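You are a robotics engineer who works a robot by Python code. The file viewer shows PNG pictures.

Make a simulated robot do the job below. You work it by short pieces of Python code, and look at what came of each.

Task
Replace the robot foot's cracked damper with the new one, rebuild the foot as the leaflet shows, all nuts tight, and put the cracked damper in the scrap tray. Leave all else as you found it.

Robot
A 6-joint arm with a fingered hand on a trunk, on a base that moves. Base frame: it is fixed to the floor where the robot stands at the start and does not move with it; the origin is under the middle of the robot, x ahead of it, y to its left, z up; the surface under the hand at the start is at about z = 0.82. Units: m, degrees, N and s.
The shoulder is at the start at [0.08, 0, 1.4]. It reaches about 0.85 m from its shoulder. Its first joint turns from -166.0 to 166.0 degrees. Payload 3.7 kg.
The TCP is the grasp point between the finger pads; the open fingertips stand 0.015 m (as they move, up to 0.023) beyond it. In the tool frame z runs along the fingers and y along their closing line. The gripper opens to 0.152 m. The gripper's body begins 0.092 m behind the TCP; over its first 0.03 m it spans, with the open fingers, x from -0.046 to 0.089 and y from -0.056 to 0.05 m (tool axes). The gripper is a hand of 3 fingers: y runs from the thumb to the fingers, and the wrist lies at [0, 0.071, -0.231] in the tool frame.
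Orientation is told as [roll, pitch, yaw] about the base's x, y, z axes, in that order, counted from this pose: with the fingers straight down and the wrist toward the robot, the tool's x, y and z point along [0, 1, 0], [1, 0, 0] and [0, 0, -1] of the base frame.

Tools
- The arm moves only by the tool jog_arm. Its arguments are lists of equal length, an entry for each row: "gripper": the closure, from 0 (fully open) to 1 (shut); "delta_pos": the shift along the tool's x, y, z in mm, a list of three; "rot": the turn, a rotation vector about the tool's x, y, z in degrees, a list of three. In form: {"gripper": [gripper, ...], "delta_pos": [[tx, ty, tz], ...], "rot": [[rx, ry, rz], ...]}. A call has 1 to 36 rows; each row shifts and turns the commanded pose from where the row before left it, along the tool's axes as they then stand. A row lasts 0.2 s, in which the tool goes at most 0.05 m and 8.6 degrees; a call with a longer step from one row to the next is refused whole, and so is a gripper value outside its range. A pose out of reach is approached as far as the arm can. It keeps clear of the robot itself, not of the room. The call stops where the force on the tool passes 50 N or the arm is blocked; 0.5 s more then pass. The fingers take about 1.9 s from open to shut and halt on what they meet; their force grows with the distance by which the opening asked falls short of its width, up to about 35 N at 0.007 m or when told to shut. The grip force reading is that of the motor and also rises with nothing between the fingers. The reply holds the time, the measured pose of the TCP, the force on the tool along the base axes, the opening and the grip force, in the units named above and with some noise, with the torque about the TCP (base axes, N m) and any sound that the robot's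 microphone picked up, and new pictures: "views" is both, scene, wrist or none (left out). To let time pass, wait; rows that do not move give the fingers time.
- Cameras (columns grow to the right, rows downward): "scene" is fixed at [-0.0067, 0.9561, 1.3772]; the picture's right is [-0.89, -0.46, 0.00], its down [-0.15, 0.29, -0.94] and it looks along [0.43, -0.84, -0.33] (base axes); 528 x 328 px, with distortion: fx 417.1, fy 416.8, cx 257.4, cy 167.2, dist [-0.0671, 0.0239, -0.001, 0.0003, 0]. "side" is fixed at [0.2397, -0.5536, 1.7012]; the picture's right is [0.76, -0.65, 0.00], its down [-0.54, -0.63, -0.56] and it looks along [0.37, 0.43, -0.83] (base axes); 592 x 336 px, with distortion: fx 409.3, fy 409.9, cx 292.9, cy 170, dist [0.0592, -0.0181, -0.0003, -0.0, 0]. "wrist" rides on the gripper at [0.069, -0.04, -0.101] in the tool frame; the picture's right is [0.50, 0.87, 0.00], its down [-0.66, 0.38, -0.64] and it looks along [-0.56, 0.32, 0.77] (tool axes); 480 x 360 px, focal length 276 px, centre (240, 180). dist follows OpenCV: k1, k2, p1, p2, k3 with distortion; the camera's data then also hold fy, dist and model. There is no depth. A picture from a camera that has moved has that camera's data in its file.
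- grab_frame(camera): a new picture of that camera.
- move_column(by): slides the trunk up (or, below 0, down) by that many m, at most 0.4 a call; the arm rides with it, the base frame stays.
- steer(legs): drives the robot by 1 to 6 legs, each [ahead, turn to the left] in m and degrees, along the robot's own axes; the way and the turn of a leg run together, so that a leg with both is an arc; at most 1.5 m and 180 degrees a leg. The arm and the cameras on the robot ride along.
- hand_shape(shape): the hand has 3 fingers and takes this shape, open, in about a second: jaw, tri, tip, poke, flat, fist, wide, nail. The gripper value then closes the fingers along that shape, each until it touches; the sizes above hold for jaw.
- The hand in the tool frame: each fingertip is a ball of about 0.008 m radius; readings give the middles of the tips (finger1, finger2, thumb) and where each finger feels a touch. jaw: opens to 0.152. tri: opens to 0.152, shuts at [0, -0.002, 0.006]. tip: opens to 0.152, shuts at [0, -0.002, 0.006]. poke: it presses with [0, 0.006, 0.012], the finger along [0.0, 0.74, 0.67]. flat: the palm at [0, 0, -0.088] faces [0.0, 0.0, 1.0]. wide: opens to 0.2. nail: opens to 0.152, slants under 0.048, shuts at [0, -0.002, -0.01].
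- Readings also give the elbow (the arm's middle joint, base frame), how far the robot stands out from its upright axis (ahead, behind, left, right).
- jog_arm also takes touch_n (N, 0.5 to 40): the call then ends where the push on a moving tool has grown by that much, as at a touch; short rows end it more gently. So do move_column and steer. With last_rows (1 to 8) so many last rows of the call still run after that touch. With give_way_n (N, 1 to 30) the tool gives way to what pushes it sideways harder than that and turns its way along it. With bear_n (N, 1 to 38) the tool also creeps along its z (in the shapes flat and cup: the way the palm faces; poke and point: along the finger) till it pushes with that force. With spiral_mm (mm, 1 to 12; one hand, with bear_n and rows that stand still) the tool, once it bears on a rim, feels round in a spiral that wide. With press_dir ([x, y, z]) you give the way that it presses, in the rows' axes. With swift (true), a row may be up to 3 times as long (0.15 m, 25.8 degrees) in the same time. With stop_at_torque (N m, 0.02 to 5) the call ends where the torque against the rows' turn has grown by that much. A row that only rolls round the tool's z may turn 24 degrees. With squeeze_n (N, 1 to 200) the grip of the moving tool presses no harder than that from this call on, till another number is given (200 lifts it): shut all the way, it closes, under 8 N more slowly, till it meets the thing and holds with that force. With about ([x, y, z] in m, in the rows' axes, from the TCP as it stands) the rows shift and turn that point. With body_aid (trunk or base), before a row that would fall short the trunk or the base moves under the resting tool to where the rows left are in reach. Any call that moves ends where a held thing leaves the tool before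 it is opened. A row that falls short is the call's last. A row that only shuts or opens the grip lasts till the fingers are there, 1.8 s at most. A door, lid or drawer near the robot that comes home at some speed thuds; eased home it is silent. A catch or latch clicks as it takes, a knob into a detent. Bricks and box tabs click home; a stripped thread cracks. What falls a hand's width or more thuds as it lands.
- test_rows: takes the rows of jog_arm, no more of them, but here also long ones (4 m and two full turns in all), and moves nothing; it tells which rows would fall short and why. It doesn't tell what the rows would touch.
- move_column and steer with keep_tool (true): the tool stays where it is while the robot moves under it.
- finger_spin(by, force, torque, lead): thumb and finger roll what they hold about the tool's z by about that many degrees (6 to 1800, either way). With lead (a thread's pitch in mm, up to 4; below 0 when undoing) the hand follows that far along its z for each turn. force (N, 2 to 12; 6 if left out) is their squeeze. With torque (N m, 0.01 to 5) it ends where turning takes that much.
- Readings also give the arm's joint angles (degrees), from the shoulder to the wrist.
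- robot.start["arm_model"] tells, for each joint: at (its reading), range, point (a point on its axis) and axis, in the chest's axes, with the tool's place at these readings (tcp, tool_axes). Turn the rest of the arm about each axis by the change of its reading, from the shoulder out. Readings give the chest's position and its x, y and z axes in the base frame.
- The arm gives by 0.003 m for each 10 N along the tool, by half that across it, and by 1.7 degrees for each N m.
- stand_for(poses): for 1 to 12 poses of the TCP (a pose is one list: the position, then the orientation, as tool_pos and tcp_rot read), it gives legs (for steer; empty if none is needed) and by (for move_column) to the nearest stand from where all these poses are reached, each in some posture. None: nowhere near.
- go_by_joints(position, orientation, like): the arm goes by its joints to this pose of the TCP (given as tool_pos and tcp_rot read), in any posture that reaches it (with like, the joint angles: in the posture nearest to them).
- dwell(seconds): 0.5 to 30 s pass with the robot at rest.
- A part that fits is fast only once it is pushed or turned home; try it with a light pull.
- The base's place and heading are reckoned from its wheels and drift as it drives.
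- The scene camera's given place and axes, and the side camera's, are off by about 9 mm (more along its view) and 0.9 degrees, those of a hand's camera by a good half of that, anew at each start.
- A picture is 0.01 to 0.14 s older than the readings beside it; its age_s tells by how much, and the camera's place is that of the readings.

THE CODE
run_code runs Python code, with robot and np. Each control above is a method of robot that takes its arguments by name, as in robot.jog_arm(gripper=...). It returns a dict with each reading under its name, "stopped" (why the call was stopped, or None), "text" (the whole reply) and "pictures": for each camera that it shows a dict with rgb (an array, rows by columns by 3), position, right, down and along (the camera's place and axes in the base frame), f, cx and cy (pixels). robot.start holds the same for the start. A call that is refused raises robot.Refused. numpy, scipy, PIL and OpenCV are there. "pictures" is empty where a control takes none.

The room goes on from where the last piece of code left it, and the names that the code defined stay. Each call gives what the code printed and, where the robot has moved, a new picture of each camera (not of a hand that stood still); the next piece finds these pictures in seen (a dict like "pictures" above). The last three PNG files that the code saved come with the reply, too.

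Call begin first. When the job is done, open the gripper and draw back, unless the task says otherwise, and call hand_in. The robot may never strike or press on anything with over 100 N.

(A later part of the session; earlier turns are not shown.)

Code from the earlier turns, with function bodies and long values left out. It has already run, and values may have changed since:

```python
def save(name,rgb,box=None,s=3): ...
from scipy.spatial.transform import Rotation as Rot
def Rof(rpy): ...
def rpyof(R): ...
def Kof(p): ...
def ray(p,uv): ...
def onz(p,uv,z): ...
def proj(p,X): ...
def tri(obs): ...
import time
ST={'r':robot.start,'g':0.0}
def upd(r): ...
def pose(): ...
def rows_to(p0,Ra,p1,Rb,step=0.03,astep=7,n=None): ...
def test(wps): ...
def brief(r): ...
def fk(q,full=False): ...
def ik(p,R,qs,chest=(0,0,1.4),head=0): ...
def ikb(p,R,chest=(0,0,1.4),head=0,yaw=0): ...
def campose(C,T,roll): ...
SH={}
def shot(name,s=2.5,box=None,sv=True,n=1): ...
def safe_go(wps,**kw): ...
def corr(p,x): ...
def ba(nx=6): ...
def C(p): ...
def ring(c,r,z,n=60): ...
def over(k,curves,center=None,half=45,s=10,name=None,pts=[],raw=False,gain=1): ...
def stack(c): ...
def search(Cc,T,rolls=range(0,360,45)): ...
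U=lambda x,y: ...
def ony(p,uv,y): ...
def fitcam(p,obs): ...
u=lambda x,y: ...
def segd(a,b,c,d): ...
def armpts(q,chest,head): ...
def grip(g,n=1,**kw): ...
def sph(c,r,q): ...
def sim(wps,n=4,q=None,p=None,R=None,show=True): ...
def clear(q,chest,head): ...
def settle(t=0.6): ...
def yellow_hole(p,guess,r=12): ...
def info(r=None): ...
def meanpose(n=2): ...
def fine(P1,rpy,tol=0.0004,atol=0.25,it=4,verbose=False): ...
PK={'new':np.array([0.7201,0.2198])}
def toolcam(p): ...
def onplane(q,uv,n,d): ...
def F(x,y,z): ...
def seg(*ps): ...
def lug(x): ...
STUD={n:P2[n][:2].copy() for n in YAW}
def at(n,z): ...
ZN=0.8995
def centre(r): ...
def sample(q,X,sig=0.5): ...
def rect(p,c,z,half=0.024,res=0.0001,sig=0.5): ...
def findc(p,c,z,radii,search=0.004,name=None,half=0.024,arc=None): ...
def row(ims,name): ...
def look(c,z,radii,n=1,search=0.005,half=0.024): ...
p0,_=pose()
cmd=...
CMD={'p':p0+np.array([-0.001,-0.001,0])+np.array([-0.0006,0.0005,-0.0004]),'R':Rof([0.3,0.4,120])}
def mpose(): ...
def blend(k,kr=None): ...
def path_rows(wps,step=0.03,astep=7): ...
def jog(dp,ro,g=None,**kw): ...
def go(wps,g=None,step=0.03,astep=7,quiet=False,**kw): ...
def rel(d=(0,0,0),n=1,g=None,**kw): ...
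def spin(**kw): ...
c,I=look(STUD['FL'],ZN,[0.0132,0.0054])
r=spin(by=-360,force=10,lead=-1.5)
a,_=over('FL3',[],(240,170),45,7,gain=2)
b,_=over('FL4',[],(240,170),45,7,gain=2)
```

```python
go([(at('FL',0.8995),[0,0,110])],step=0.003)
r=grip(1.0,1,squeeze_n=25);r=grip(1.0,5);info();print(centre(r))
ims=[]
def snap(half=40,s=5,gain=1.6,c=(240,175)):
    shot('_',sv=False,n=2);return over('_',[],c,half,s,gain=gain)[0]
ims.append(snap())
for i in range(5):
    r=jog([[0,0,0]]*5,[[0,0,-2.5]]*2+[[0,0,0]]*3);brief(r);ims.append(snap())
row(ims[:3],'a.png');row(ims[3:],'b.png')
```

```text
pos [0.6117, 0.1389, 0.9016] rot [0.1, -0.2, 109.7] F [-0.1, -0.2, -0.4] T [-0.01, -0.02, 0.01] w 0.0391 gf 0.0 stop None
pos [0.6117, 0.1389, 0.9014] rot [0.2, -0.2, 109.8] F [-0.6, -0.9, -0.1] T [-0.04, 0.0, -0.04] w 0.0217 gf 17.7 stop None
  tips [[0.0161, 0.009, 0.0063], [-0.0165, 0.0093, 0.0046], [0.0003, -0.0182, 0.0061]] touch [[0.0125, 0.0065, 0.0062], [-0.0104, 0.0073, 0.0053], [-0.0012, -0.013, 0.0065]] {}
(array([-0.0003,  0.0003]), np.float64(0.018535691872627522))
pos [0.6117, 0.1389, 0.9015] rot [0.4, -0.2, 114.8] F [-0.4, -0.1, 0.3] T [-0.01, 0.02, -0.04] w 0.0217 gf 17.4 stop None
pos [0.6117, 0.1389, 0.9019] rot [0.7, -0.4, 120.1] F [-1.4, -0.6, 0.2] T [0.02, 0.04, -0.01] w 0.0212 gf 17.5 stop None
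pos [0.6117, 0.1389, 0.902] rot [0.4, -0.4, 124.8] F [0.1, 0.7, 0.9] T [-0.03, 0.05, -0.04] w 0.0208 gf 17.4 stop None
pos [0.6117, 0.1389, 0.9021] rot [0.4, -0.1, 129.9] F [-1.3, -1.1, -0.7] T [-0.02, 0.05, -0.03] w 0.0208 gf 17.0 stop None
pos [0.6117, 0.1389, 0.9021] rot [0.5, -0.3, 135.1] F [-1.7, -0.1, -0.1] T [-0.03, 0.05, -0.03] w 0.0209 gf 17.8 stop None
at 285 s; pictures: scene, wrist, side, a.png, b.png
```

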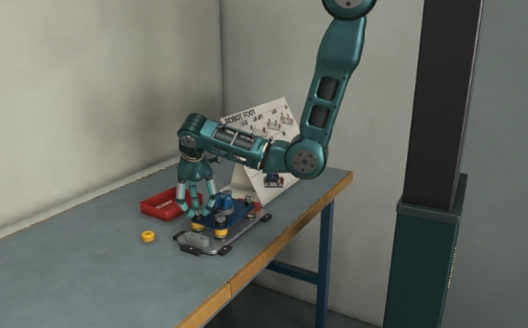

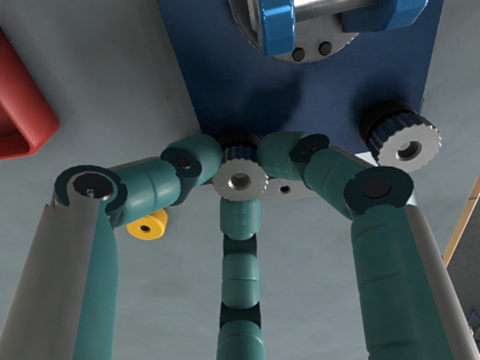

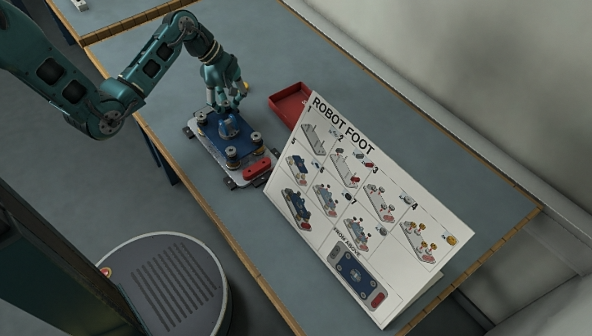

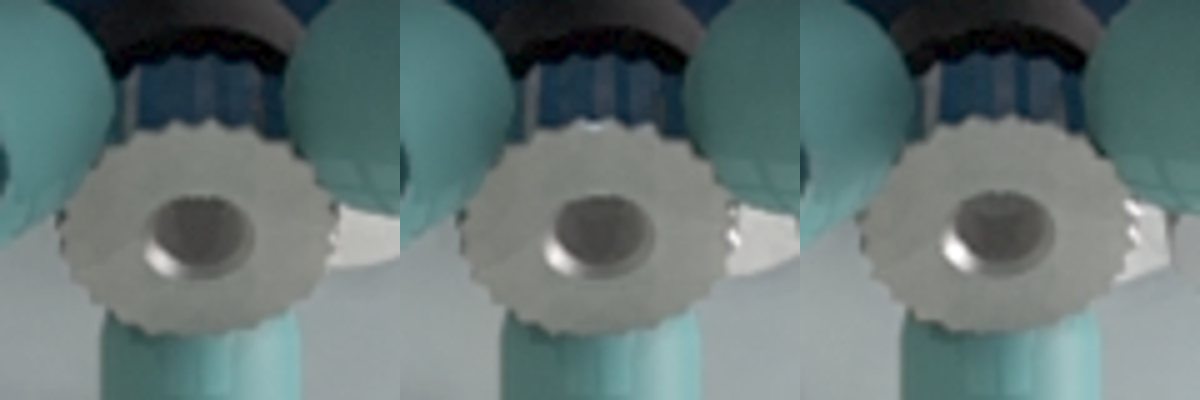

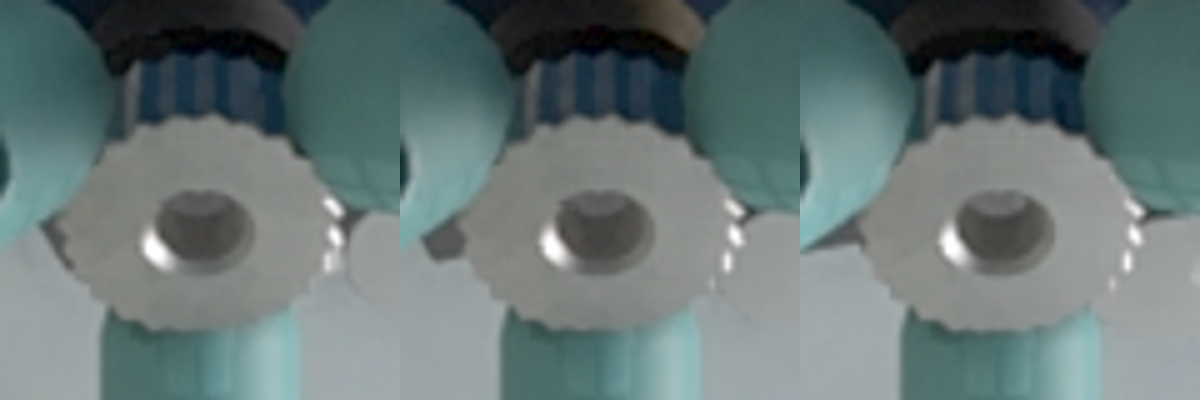

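```python
grip(0.76,1)
go([(at('FL',0.9005),[0,0,100])],step=0.003)
def spin(**kw):
    t=time.time()
    r=upd(robot.finger_spin(**kw));p,R=mpose();CMD['p'][2]=p[2];blend(0.3,0)
    y=rpyof(CMD['R']);y[2]=r['tcp_rot'][2];CMD['R']=Rof(y)
    brief(r);print('  ',[l for l in r['text'].split('\n') if not l.startswith(('chest','trunk','robot x','stands','elbow','shape','tool_pos','tcp_rot','force','ft_t','width','grasp','joint an'))],round(time.time()-t))
    return r
r=spin(by=-760,force=8,lead=-1.25)
go([(np.r_[STUD['FL'],0.902],[0,0,120])],step=0.003,g=0.76);settle()
shot('FL5',sv=False,n=3)
a,_=over('FL4',[],(240,170),45,7,gain=2);b,_=over('FL5',[],(240,170),45,7,gain=2)
row([a,b],'b.png')
```

```text
pos [0.6111, 0.1391, 0.9025] rot [0.2, -0.2, 99.9] F [-1.0, 0.0, 0.3] T [-0.02, 0.02, 0.01] w 0.0367 gf 0.0 stop None
pos [0.6109, 0.1397, 0.9018] rot [0.5, -0.3, 160.0] F [0.3, -0.4, -0.8] T [-0.01, 0.01, 0.02] w 0.0293 gf 0.0 stop None
   ['time_s: 354.0', 'mean force: [0.12, -0.05, -0.06]', 'fingertips: [[0.0211, 0.0118, 0.0067], [-0.0201, 0.0123, 0.0064], [0.0, -0.0225, 0.0056]]', 'fingers rolled: -340.0', 'strokes: 7'] 144
pos [0.6117, 0.1393, 0.9035] rot [0.4, 0.1, 120.1] F [0.4, 0.7, 0.7] T [0.03, 0.02, -0.02] w 0.0345 gf 0.1 stop None
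at 356 s; pictures: scene, wrist, side, b.png
```

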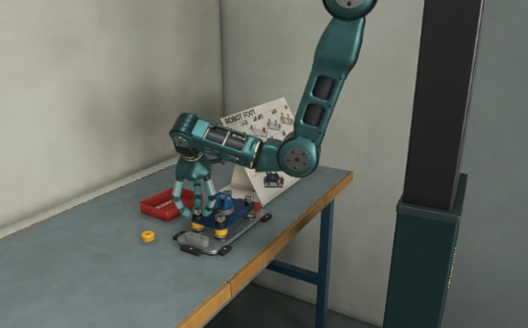

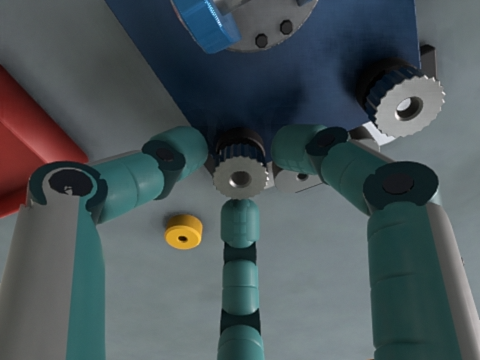

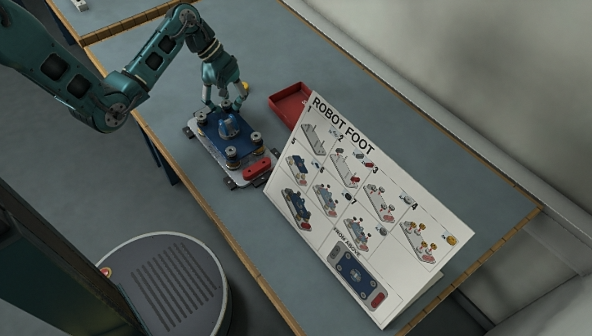

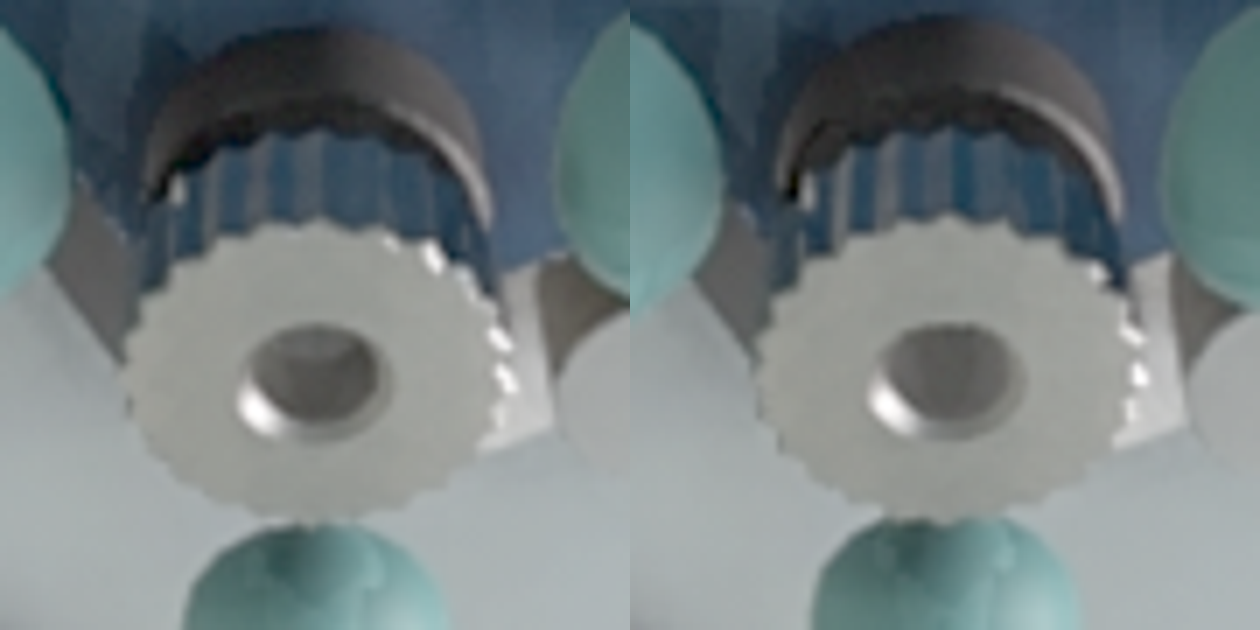

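```python
go([(np.r_[STUD['FL'],0.902],[0,0,100])],step=0.003,g=0.76)
for i in range(2):
    r=spin(by=-1200,force=8,lead=-1.0)
    if r['stopped']: break
```

```text
pos [0.6117, 0.139, 0.9033] rot [0.4, 0.1, 99.8] F [-0.4, 0.0, -0.5] T [0.0, -0.01, 0.04] w 0.0345 gf 0.0 stop None
pos [0.6126, 0.1392, 0.9043] rot [0.4, 0.1, 159.6] F [0.2, -0.3, -0.5] T [0.02, 0.01, -0.02] w 0.0292 gf 0.0 stop None
   ['time_s: 420.8', 'mean force: [0.06, 0.07, 0.03]', 'fingertips: [[0.0199, 0.0118, 0.0055], [-0.0198, 0.012, 0.0075], [0.0006, -0.0243, 0.0074]]', 'fingers rolled: -340.0', 'strokes: 7'] 163
pos [0.6129, 0.1388, 0.904] rot [0.1, -0.1, 160.2] F [-0.8, 0.9, -0.2] T [-0.02, 0.01, -0.01] w 0.032 gf 0.0 stop None
   ['time_s: 489.5', 'mean force: [-0.15, 0.01, 0.05]', 'fingertips: [[0.0212, 0.012, 0.0065], [-0.0211, 0.0116, 0.006], [-0.0005, -0.0242, 0.0055]]', 'fingers rolled: -330.0', 'strokes: 7'] 172
at 490 s; pictures: scene, wrist, side
```

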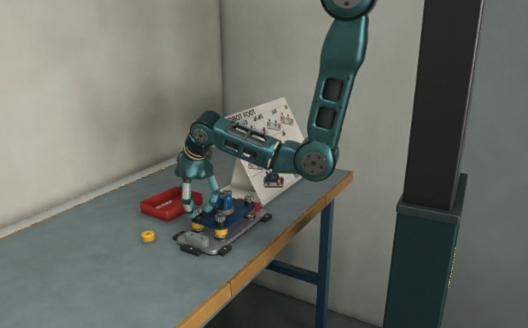

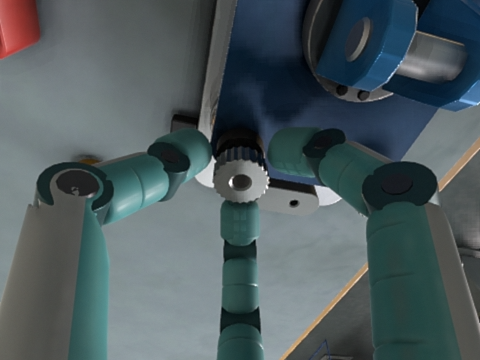

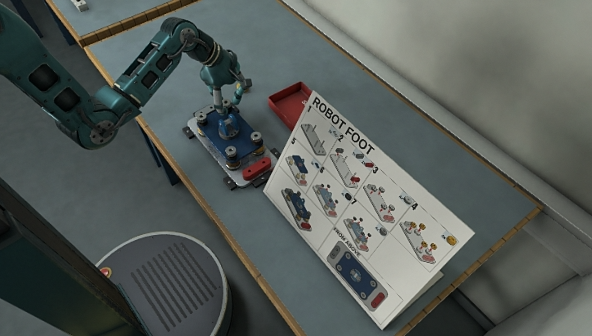

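```python
go([(np.r_[STUD['FL'],0.904],[0,0,120])],step=0.003,g=0.76);settle()
shot('FL6',sv=False,n=3)
a,_=over('FL5',[],(240,170),45,7,gain=2);b,_=over('FL6',[],(240,170),45,7,gain=2)
row([a,b],'b.png')
for i in range(2):
    r=spin(by=-1200,force=8,lead=-1.0)
    if r['stopped']: break
```

```text
pos [0.6122, 0.1381, 0.9042] rot [0.0, -0.1, 120.2] F [0.2, 0.1, -0.3] T [0.03, 0.05, 0.01] w 0.0366 gf 0.1 stop None
pos [0.6123, 0.1393, 0.9083] rot [0.8, -0.1, 159.6] F [-0.4, 0.3, -0.9] T [-0.03, 0.0, -0.02] w 0.023 gf 5.6 stop it has come off its thread and is still held
   ['time_s: 512.9', 'fingertips: [[0.0182, 0.0102, 0.0063], [-0.0165, 0.01, 0.006], [0.0001, -0.0193, 0.0061]]', 'touch: [[0.0117, 0.0073, 0.0054], [-0.0107, 0.0082, 0.0059], [0.0018, -0.0138, 0.0061]]', 'fingers rolled: -140.0', 'strokes: 3', 'stopped: it has come off its thread and is still held'] 56
at 513 s; pictures: scene, wrist, side, b.png
```

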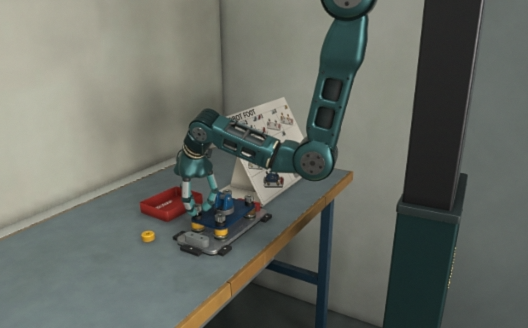

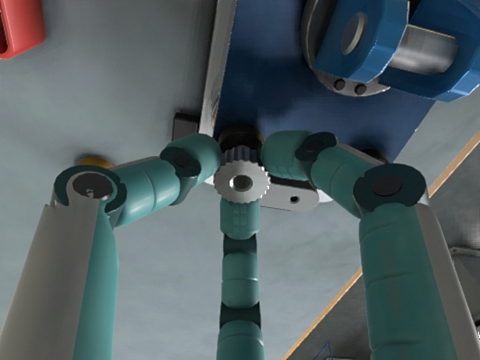

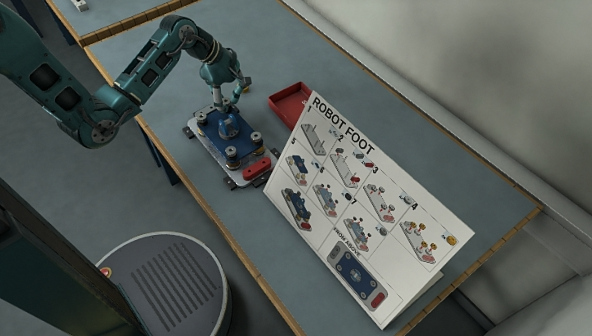

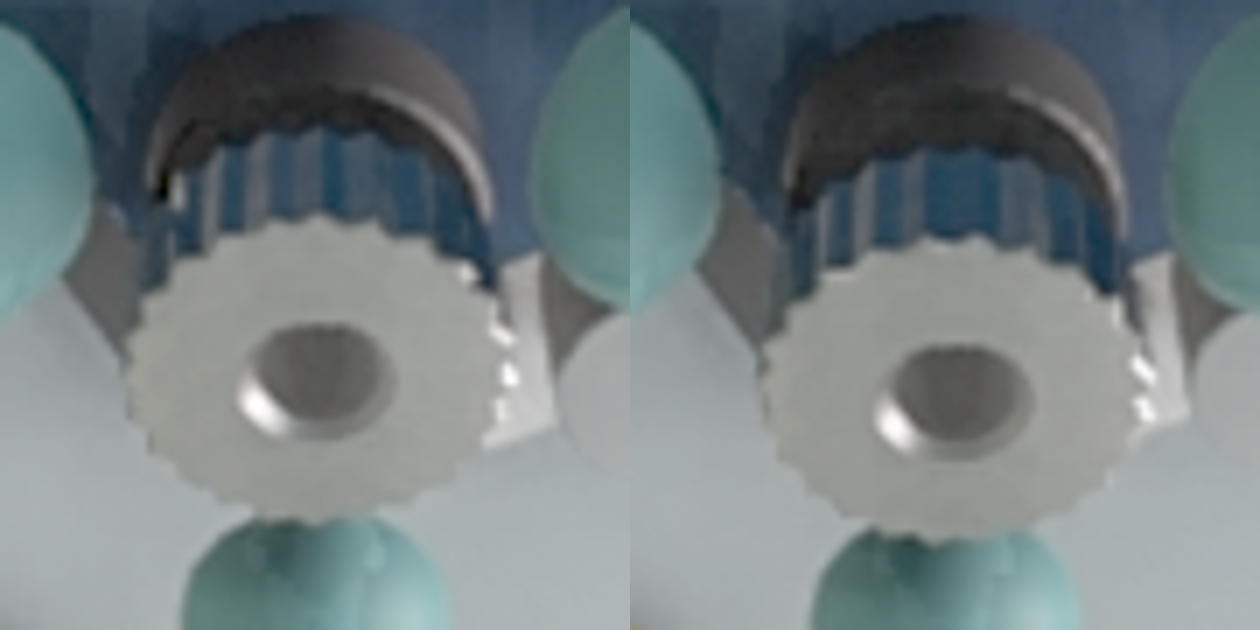

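```python
def inhand(ztool,radii,name='_',n=2):
    # centre of the held part in the tool frame, on the plane tool z = ztool
    p=shot('_',sv=False,n=n);q=toolcam('_')
    # a fake world in which the tool frame is flipped to z up
    M=np.diag([1,-1,-1.]);o=dict(q)
    for k in ('position','right','down','along'):o[k]=M@q[k]
    global C
    C0=C;C=lambda p:o
    try: c,I=findc(o,np.zeros(2),-ztool,radii,search=0.005)
    finally: C=C0
    return np.array([c[0],-c[1]]),I
def park(xy,yaw=150,zs=0.95,gopen=0.72,ztouch=0.828):
    p=CMD['p']
    safe_go([([p[0],p[1],zs],None),([xy[0],xy[1],zs],[0,0,yaw]),([xy[0],xy[1],0.85],[0,0,yaw])],step=0.025,quiet=True)
    r=go([([xy[0],xy[1],ztouch],[0,0,yaw])],step=0.002,touch_n=2.5,quiet=True);print('touch',r.get('touch'))
    at_=mpose()[0];grip(gopen,2)
    go([([xy[0],xy[1],0.875],[0,0,yaw])],step=0.01,quiet=True);settle();shot('_',sv=False)
    return at_
r=rel((0,0,0.025),n=10,g=1.0,squeeze_n=8,touch_n=6);info()
shot('FL7',2,n=2)
```

```text
pos [0.6118, 0.1395, 0.9332] rot [0.8, -0.1, 159.6] F [-0.9, 0.1, -0.7] T [0.0, -0.01, 0.0] w 0.0224 gf 5.4 stop None
  tips [[0.0182, 0.0102, 0.0063], [-0.0165, 0.01, 0.006], [0.0001, -0.0193, 0.0061]] touch [[0.0127, 0.0083, 0.0059], [-0.0114, 0.0077, 0.0062], [0.0008, -0.0127, 0.0061]] {}
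at 515 s; pictures: scene, wrist, side, FL7.png
```

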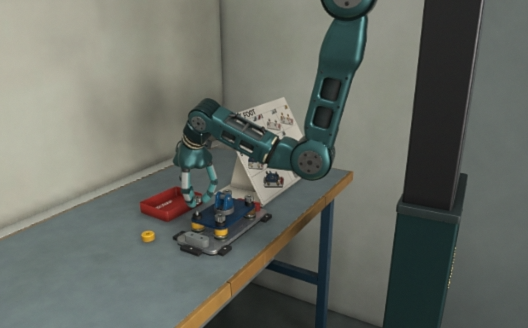

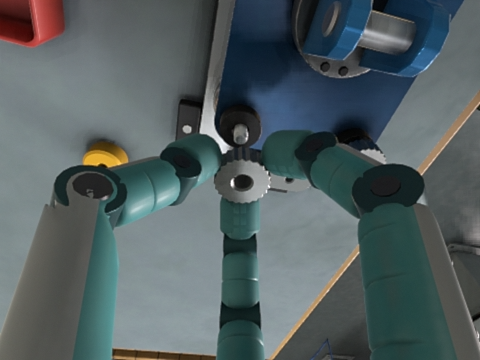

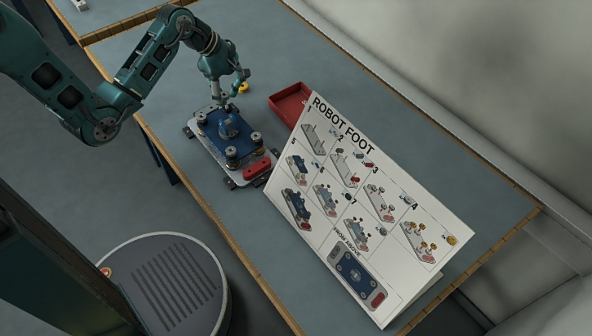

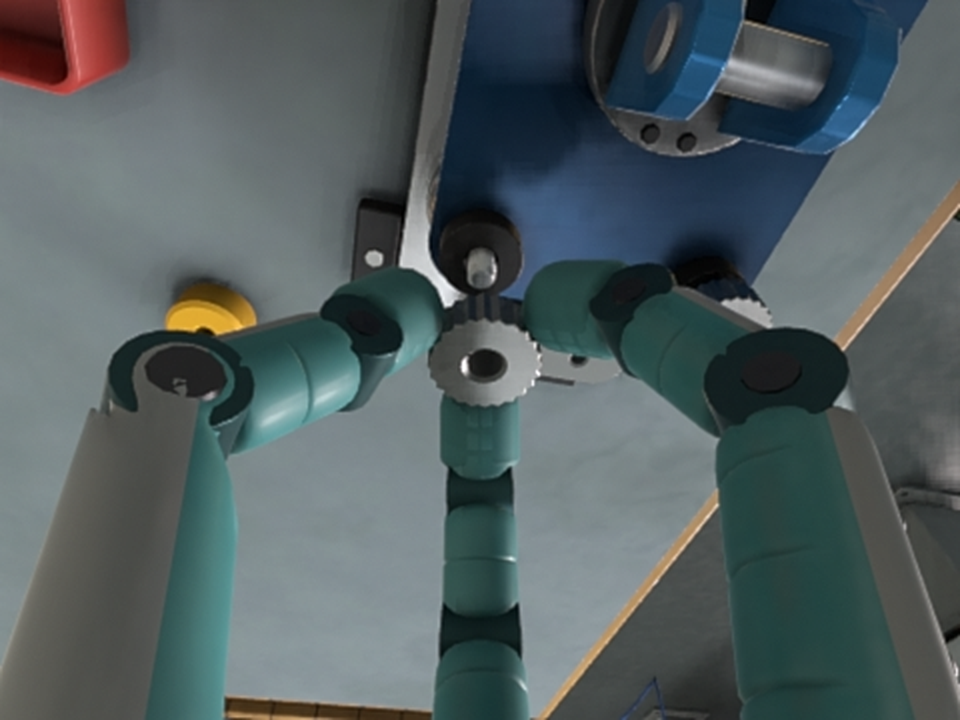

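```python
over('FL7',[ring(STUD['FL'],0.0135,0.8845),ring(STUD['FL'],0.004,0.8845),ring(STUD['FL'],0.003,0.895),ring(STUD['FL'],0.0135,0.875)],at('FL',0.885),30,14,'a.png',gain=2)
PK['nFL']=park([0.68,0.30]);print(PK['nFL'])
c,I=findc('_',PK['nFL'],0.8335,[0.0132,0.0054]);print(c);I.save('b.png')
STUD['NL']=np.array([0.5350,0.1425])
safe_go([([0.68,0.30,0.95],[0,0,150]),(at('NL',0.95),[0,0,140]),(at('NL',0.915),[0,0,140])],step=0.02);settle()
c,I=look(STUD['NL'],ZN,[0.0132,0.0054]);print(c,mpose()[0]);I.save('c.png')
```

```text
pos [0.6795, 0.3005, 0.8362] rot [0.4, 0.2, 150.0] F [0.3, 1.8, 0.3] T [0.01, -0.02, -0.01] w 0.0227 gf 6.5 stop stopped in row 8: the force on the tool changed by as much as was asked; the commanded pose now lies on the row's line, as far along as the tool got
touch [[0.0124, 0.0073, 0.0058], [-0.0102, 0.0081, 0.0065], [0.0016, -0.0128, 0.0057]]
[0.6795 0.3005 0.8362]
[0.6796 0.301 ]
pos [0.5357, 0.1416, 0.9162] rot [0.4, -0.2, 140.2] F [0.3, 0.2, 0.3] T [0.02, -0.04, -0.01] w 0.0428 gf 0.0 stop None
[0.5361 0.1413] [0.5358 0.1416 0.9159]
at 529 s; pictures: scene, wrist, side, a.png, b.png, c.png
```

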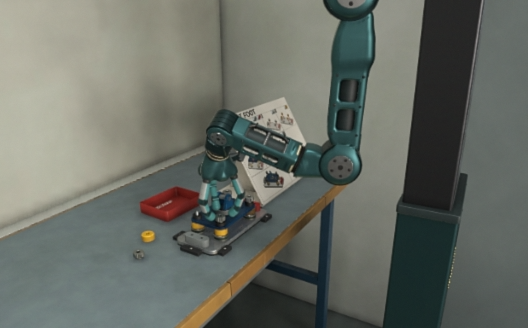

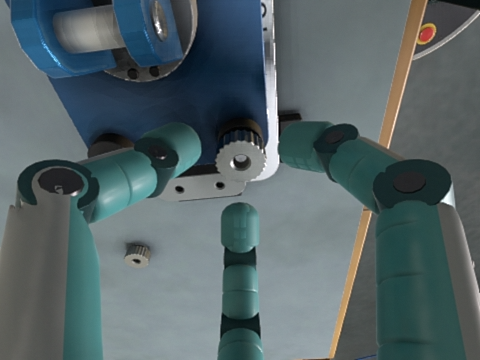

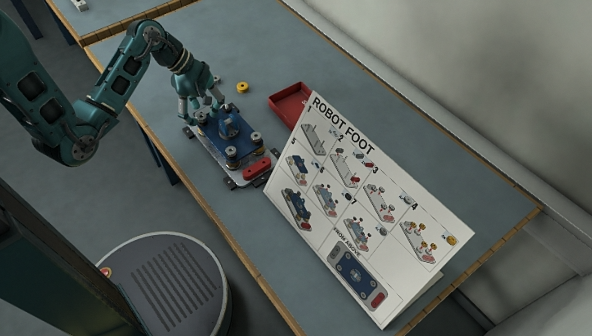

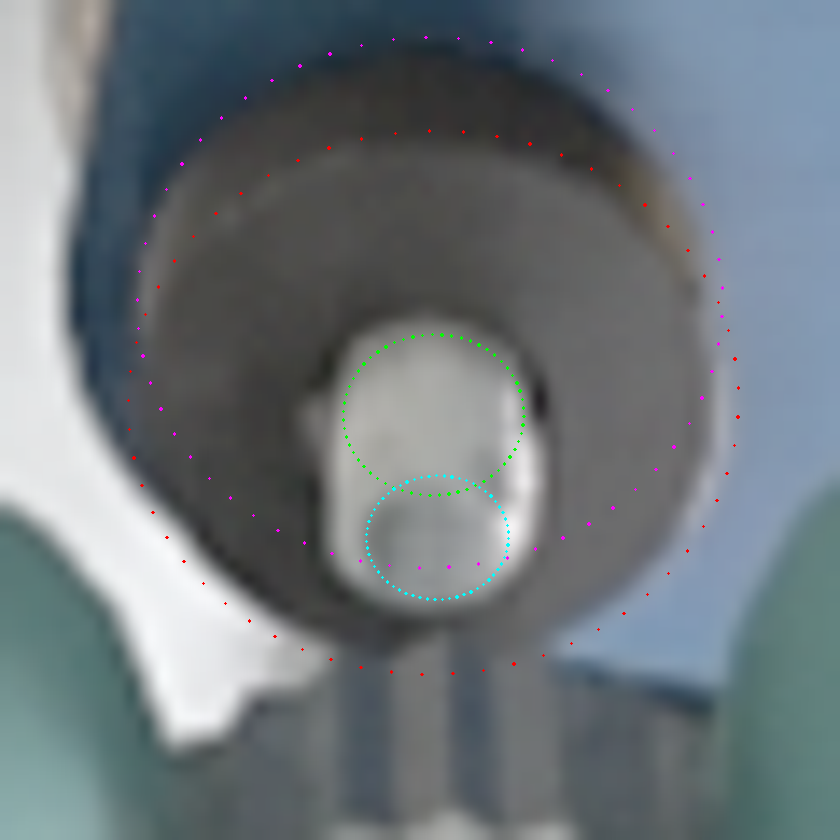

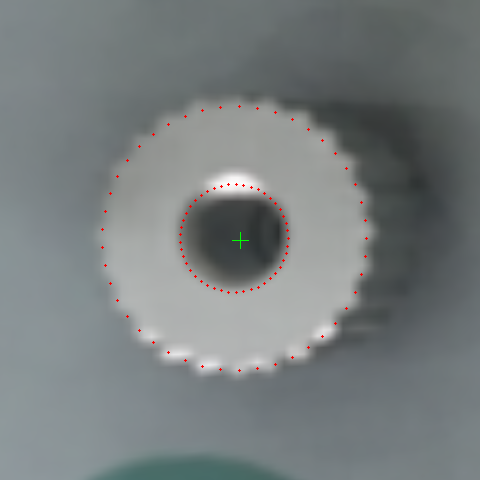

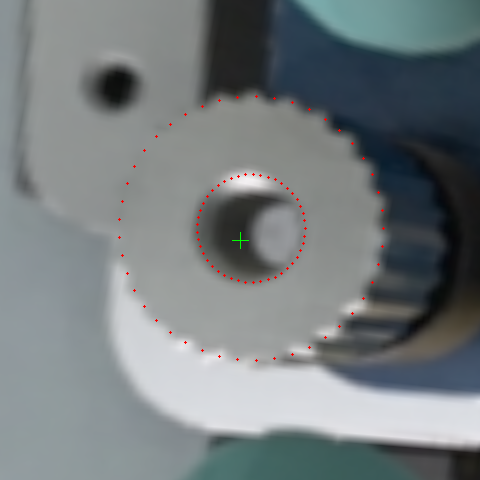

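```python
STUD['NL']=np.array([0.5355,0.1418])
go([(at('NL',0.9005),[0,0,135])],step=0.003,g=0.75,touch_n=4);settle()
c,I=look(STUD['NL'],ZN,[0.0132,0.0054]);print(c,mpose()[0],ST['r']['joint angles'])
for i in range(3):
    r=spin(by=-1200,force=8,lead=-1.0);print(r['joint angles'])
    if r['stopped']: break
```

```text
pos [0.5358, 0.1425, 0.9015] rot [0.1, -0.1, 135.3] F [0.2, -0.7, -0.1] T [0.0, -0.01, -0.01] w 0.0381 gf 0.1 stop None
[0.5367 0.1442] [0.5359 0.1426 0.9018] [-20.4, -5.4, 0.0, 114.2, -35.6, -89.4, -121.2]
pos [0.5358, 0.1438, 0.9027] rot [0.8, -0.6, 153.7] F [0.0, -0.3, 1.4] T [-0.03, 0.01, 0.01] w 0.0304 gf 0.0 stop None
   ['time_s: 594.3', 'mean force: [0.03, -0.02, -0.32]', 'fingertips: [[0.0204, 0.0123, 0.0065], [-0.0211, 0.0124, 0.006], [-0.0007, -0.0244, 0.0053]]', 'fingers rolled: -200.0', 'strokes: 7'] 171
[-17.6, -8.0, 0.0, 116.9, -26.9, -79.8, -138.9]
pos [0.5351, 0.1442, 0.9021] rot [1.8, -0.2, 153.8] F [0.2, 0.1, 0.5] T [0.01, 0.03, -0.03] w 0.0286 gf 0.1 stop None
   ['time_s: 664.8', 'mean force: [-0.09, 0.09, -0.33]', 'fingertips: [[0.0202, 0.012, 0.0067], [-0.0197, 0.0123, 0.0069], [0.0006, -0.0225, 0.0061]]', 'fingers rolled: -240.0', 'strokes: 8'] 184
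[-18.8, -7.7, 0.0, 116.6, -28.1, -80.3, -138.5]
pos [0.5349, 0.1437, 0.9016] rot [2.4, -0.4, 154.9] F [-0.5, -0.8, -0.5] T [0.05, 0.04, 0.04] w 0.0324 gf 0.0 stop None
   ['time_s: 727.2', 'mean force: [0.06, -0.21, -0.34]', 'fingertips: [[0.0215, 0.0114, 0.0062], [-0.0199, 0.0125, 0.0059], [-0.0003, -0.0239, 0.006]]', 'fingers rolled: -220.0', 'strokes: 7'] 140
[-18.8, -7.6, 0.0, 116.4, -27.9, -80.2, -139.8]
at 727 s; pictures: scene, wrist, side
```

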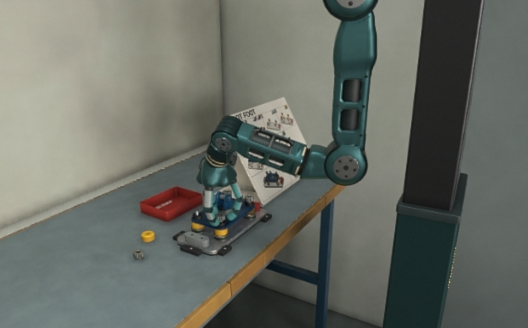

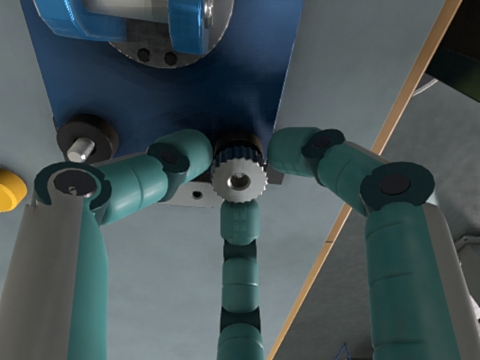

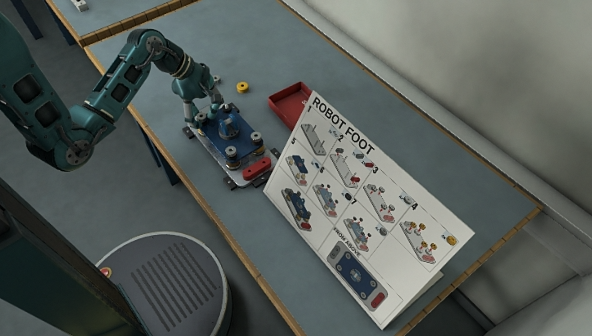

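```python
blend(1)
go([(at('NL',0.9025),[0,0,150])],step=0.003,g=0.76)
go([(at('NL',0.9025),[0,0,110])],step=0.003,astep=8)
def stroke(ang,sq=8,gopen=0.765,dz=0.0,back=True,per=8,**kw):
    # ang>0: counter-clockwise from above (undo); dz in mm, upward
    n=int(np.ceil(abs(ang)/per));Z=[0,0,0]
    r1=jog([Z]*2+[[0,0,-dz/n]]*n+[Z],[Z]*2+[[0,0,-ang/n]]*n+[Z],g=[1.0]*(n+3),squeeze_n=sq,**kw);ST['g']=1.0
    if r1['stopped'] or not back: return r1
    m=int(np.ceil(abs(ang)/10))
    ST['g']=gopen
    r2=jog([Z]*(2+m),[Z]*2+[[0,0,ang/m]]*m)
    if r2['stopped']: brief(r2)
    return r1
t=time.time()
for i in range(3):
    r=stroke(55,dz=55/360);brief(r);brief(ST['r'])
print(time.time()-t,r['joint angles'])
```

```text
pos [0.5355, 0.142, 0.9017] rot [0.1, -0.2, 149.8] F [0.4, -0.4, -0.6] T [0.0, 0.04, -0.02] w 0.0381 gf 0.0 stop None
pos [0.5355, 0.1421, 0.9014] rot [0.0, 0.1, 110.1] F [0.1, 0.1, -0.5] T [0.02, -0.01, -0.02] w 0.0381 gf 0.2 stop None
pos [0.5361, 0.1418, 0.9023] rot [-0.1, 0.0, 164.9] F [0.9, 2.3, -0.2] T [0.03, 0.0, -0.01] w 0.023 gf 8.3 stop None
pos [0.5342, 0.1409, 0.9022] rot [-0.2, 0.1, 109.9] F [0.3, 0.4, -0.5] T [0.04, -0.04, 0.01] w 0.0359 gf 0.0 stop None
pos [0.5364, 0.1414, 0.9021] rot [-0.2, 0.1, 165.0] F [2.2, 1.2, 0.8] T [0.01, 0.06, -0.06] w 0.0214 gf 7.7 stop None
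pos [0.5354, 0.1414, 0.9022] rot [-0.2, 0.1, 110.1] F [0.1, -0.5, 0.1] T [-0.02, -0.01, -0.01] w 0.0355 gf 0.1 stop None
pos [0.5355, 0.1428, 0.901] rot [-0.3, 0.2, 165.0] F [1.7, 1.9, -0.9] T [-0.03, -0.05, -0.01] w 0.0216 gf 8.3 stop None
pos [0.5362, 0.142, 0.9028] rot [-0.2, 0.2, 109.9] F [1.0, -0.6, 1.0] T [-0.04, 0.0, 0.01] w 0.0348 gf 0.0 stop None
35.739349365234375 [-14.4, -10.3, 0.0, 118.8, -18.9, -72.8, -151.2]
at 748 s; pictures: scene, wrist, side
```

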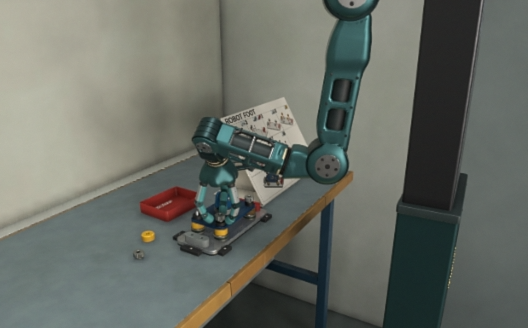

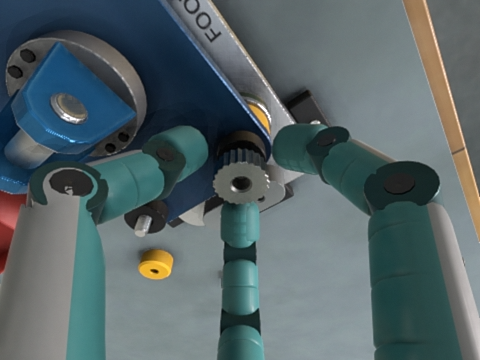

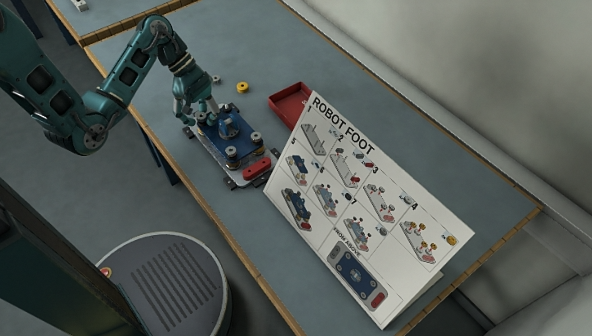

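```python
def undo(n,ang,total,y0,pull_from=1400,maxn=20,z0=0.9005):
    for i in range(maxn):
        z=z0+min(total,1500)/360*0.001
        if np.linalg.norm(CMD['p']-at(n,z))>0.0008: go([(at(n,z),[0,0,y0])],step=0.003,quiet=True)
        last=total+ang>=pull_from
        r=stroke(ang,dz=ang/360,back=not last);total+=ang
        print(total,r['tool_pos'],r['force'],r['ft_torque'][2],r['width'],r['stopped'])
        if r['stopped']: return total,False
        if last:
            r=rel((0,0,0.005),n=5,touch_n=4);settle();brief(r)
            if not r['stopped'] and ST['r']['force'][2]>-2.5: return total,True
            go([(at(n,z),None)],step=0.003,quiet=True);grip(0.765,2);go([(at(n,z),[0,0,y0])],astep=10,quiet=True)
    return total,False
print(undo('NL',55,825,110))
shot('_',2);save('a.png',SH['_']['rgb'],(160,100,320,240),6)
```

```text
880 [0.537, 0.1421, 0.9025] [3.1, 0.3, -0.6] 0.02 0.0212 None
935 [0.5364, 0.1414, 0.903] [1.2, 1.0, -0.8] -0.04 0.0213 None
990 [0.5358, 0.1411, 0.9012] [1.5, -0.2, 0.0] -0.03 0.0223 None
1045 [0.5366, 0.1415, 0.9024] [3.2, 0.5, 0.4] -0.03 0.0217 None
1100 [0.5359, 0.1422, 0.9028] [2.9, 2.1, -0.3] 0.01 0.0231 None
1155 [0.5367, 0.1427, 0.9025] [0.4, 3.4, -0.3] -0.01 0.0217 None
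1210 [0.5365, 0.1416, 0.9024] [2.1, 1.9, 0.3] 0.01 0.0225 None
1265 [0.5365, 0.1419, 0.9027] [1.8, 1.2, -0.5] -0.03 0.0222 None
1320 [0.5369, 0.1421, 0.9018] [2.1, 1.3, 0.2] -0.07 0.023 None
1375 [0.5364, 0.1413, 0.9014] [1.9, 1.2, -0.9] -0.04 0.0227 None
1430 [0.5358, 0.1409, 0.9009] [2.4, 1.3, 0.1] 0.0 0.0224 None
pos [0.5357, 0.1409, 0.9011] rot [-0.1, 0.0, 164.7] F [2.3, 2.0, 0.2] T [0.0, 0.01, -0.03] w 0.0223 gf 8.4 stop stopped in row 4: the force on the tool changed by as much as was asked; the commanded pose now lies on the row's line, as far along as the tool got
1485 [0.5356, 0.1429, 0.906] [1.4, 1.5, -0.1] -0.06 0.023 None
pos [0.5355, 0.1428, 0.9062] rot [-0.1, 0.1, 165.2] F [2.1, 1.2, -0.5] T [0.02, -0.03, 0.0] w 0.023 gf 8.4 stop stopped in row 4: the force on the tool changed by as much as was asked; the commanded pose now lies on the row's line, as far along as the tool got
1540 [0.5355, 0.1434, 0.9057] [0.4, 0.0, 0.7] 0.01 0.0229 None
pos [0.5358, 0.1418, 0.9102] rot [0.0, 0.0, 165.1] F [-0.2, 0.7, -0.6] T [-0.02, 0.0, 0.05] w 0.0228 gf 7.5 stop None
(1540, True)
at 830 s; pictures: scene, wrist, side, _.png, a.png
```

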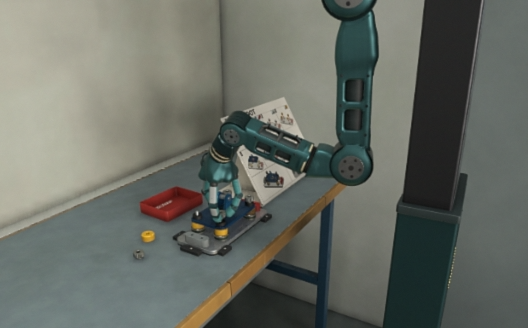

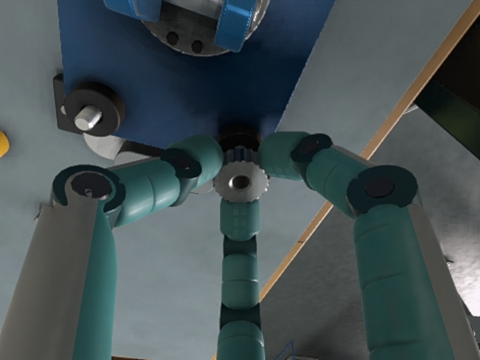

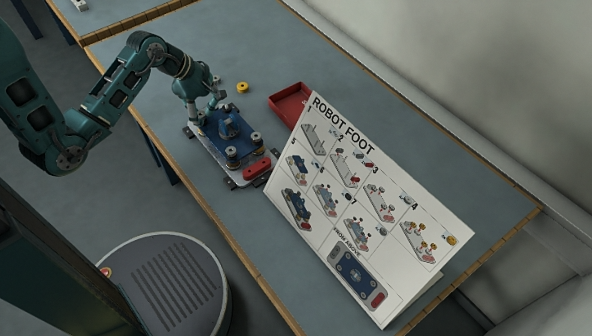

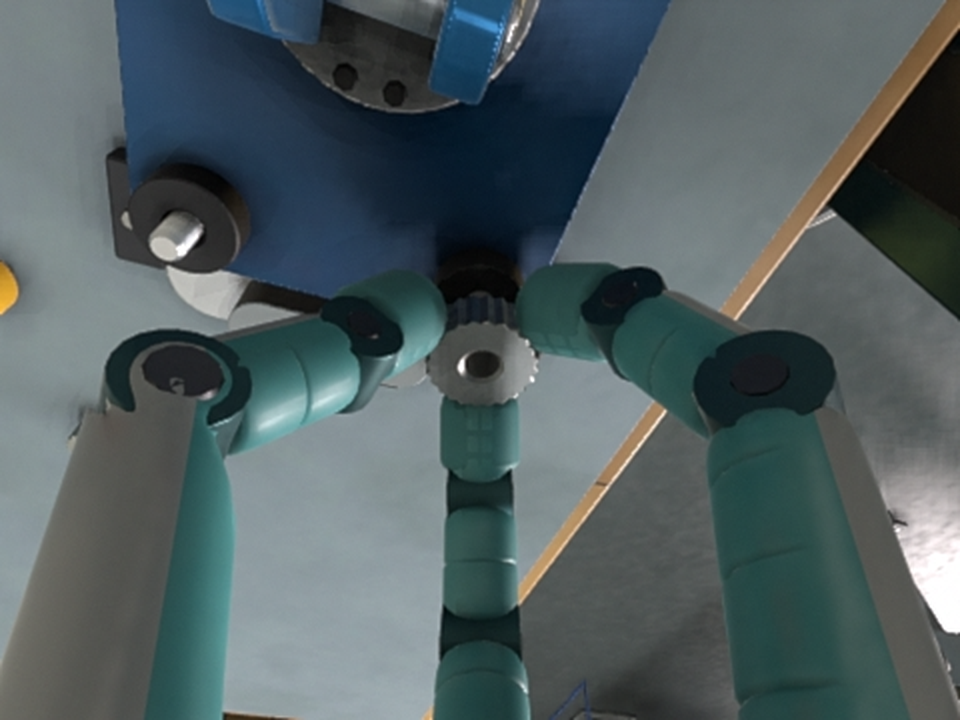

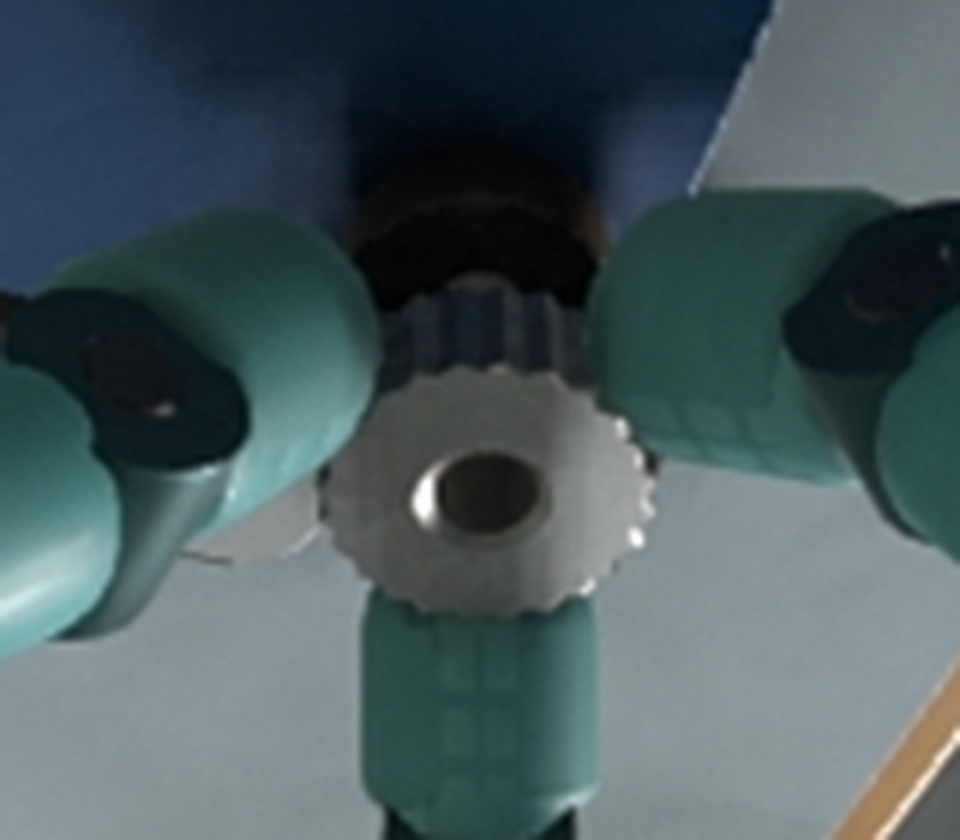

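```python
_jog=jog
def jog(dp,ro,g=None,**kw):
    r=_jog(dp,ro,g,**kw)
    if not r['stopped'] and np.abs(ro).sum()>10 and np.linalg.norm(np.sum(dp,0))<2 and r['grasp_force']<1 and not kw.get('bear_n'): blend(0.25)
    return r
STUD['NL']=np.array([0.536,0.1422])
r=rel((0,0,0.025),n=10,g=1.0,squeeze_n=8,touch_n=6);info()
PK['nNL']=park([0.61,0.30]);print(PK['nNL'])
c,I=findc('_',PK['nNL'],0.8345,[0.0132,0.0054]);print(c);I.save('b.png')
STUD['NR']=np.array([0.5283,0.0005])
safe_go([([0.61,0.30,0.97],[0,0,150]),([0.53,0.15,0.97],[0,0,125]),(at('NR',0.97),[0,0,100]),(at('NR',0.915),[0,0,95])],step=0.02);settle()
c,I=look(STUD['NR'],ZN,[0.0132,0.0054]);print(c,mpose()[0]);I.save('c.png')
```

```text
pos [0.5361, 0.1415, 0.9358] rot [0.0, 0.0, 165.1] F [0.2, 0.4, -0.9] T [0.0, 0.02, -0.01] w 0.0225 gf 8.3 stop None
  tips [[0.0163, 0.0098, 0.0058], [-0.0167, 0.0098, 0.0067], [0.0, -0.0176, 0.0053]] touch [[0.013, 0.0064, 0.0057], [-0.0118, 0.0073, 0.006], [-0.0016, -0.0124, 0.0057]] {}
pos [0.6102, 0.3005, 0.8366] rot [-0.1, 0.2, 150.1] F [0.2, 0.1, 0.7] T [0.0, 0.02, -0.02] w 0.0231 gf 8.3 stop stopped in row 9: the force on the tool changed by as much as was asked; the commanded pose now lies on the row's line, as far along as the tool got
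touch [[0.0114, 0.006, 0.0058], [-0.0123, 0.0073, 0.0058], [-0.0016, -0.0137, 0.0053]]
[0.6102 0.3005 0.8366]
[0.6097 0.3008]
pos [0.5287, 0.0007, 0.914] rot [0.2, -0.2, 94.9] F [0.1, -0.3, -0.5] T [0.0, 0.0, 0.01] w 0.0446 gf 0.1 stop None
[0.5292 0.0042] [0.5288 0.0008 0.9139]
at 847 s; pictures: scene, wrist, side, b.png, c.png
```

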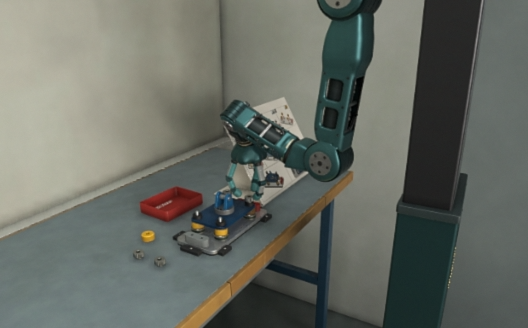

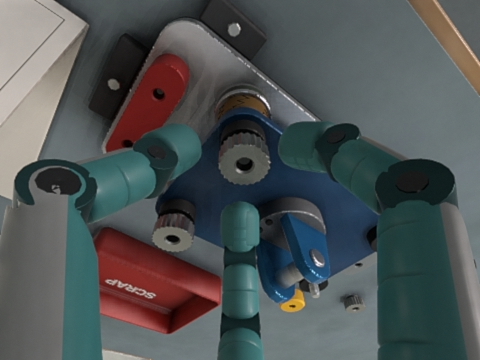

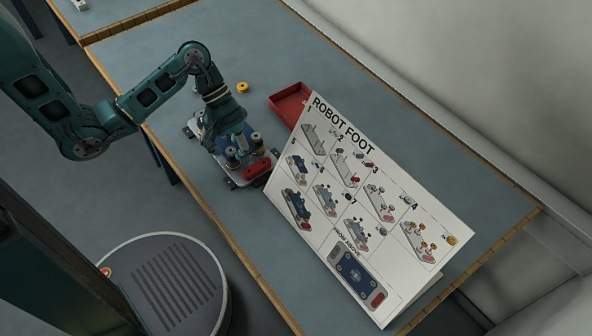

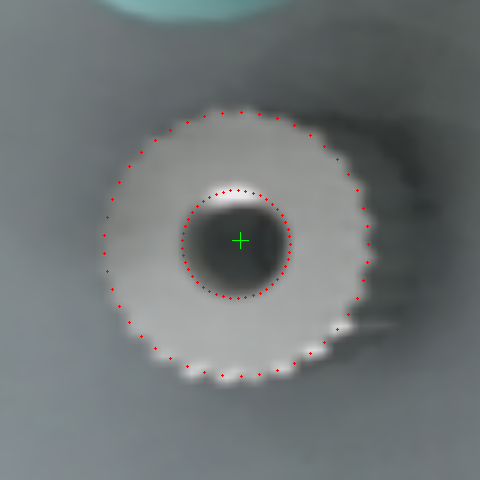

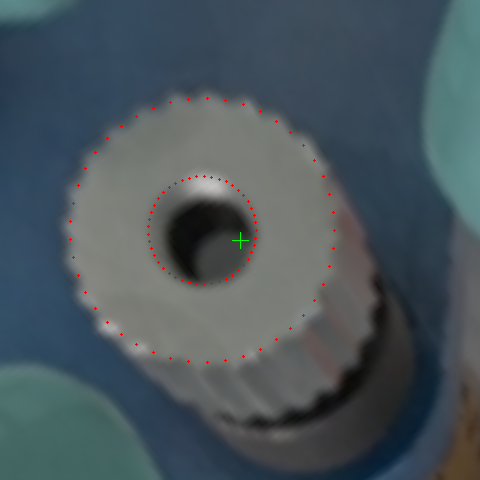

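```python
def survey(n,z,yaws,zt=None,radii=[0.0132,0.0054]):
    cs=[]
    for y in yaws:
        go([(at(n,z),[0,0,y])],step=0.004,astep=8,quiet=True,touch_n=None) if False else go([(at(n,z),[0,0,y])],step=0.004,astep=8,quiet=True)
        settle(0.5);c,I=look(STUD[n],zt or ZN,radii);cs.append(c);print(y,c.round(4),mpose()[0],ST['r']['force'])
    return np.mean(cs,0)
STUD['NR']=np.array([0.5287,0.0025])
go([(at('NR',0.9005),[0,0,95])],step=0.003,g=0.75,touch_n=4)
m=survey('NR',0.9005,(80,100,120,135,105));print(m)
```

```text
pos [0.5281, 0.0019, 0.9008] rot [0.3, -0.2, 94.9] F [-0.7, 1.1, 0.2] T [-0.02, -0.01, -0.01] w 0.0395 gf 0.0 stop None
80 [0.5292 0.0013] [0.5287 0.0025 0.9004] [0.6, 0.3, 0.0]
100 [0.5279 0.0022] [0.5291 0.0023 0.9005] [0.0, -0.1, 0.2]
120 [0.5288 0.0025] [0.5288 0.0024 0.9004] [0.7, -0.9, 1.1]
135 [0.5292 0.0039] [0.529  0.0026 0.9002] [-0.2, 0.3, 0.5]
105 [0.5281 0.0027] [0.5297 0.0024 0.9013] [0.0, -0.2, 0.2]
[0.5286 0.0025]
at 855 s; pictures: scene, wrist, side
```

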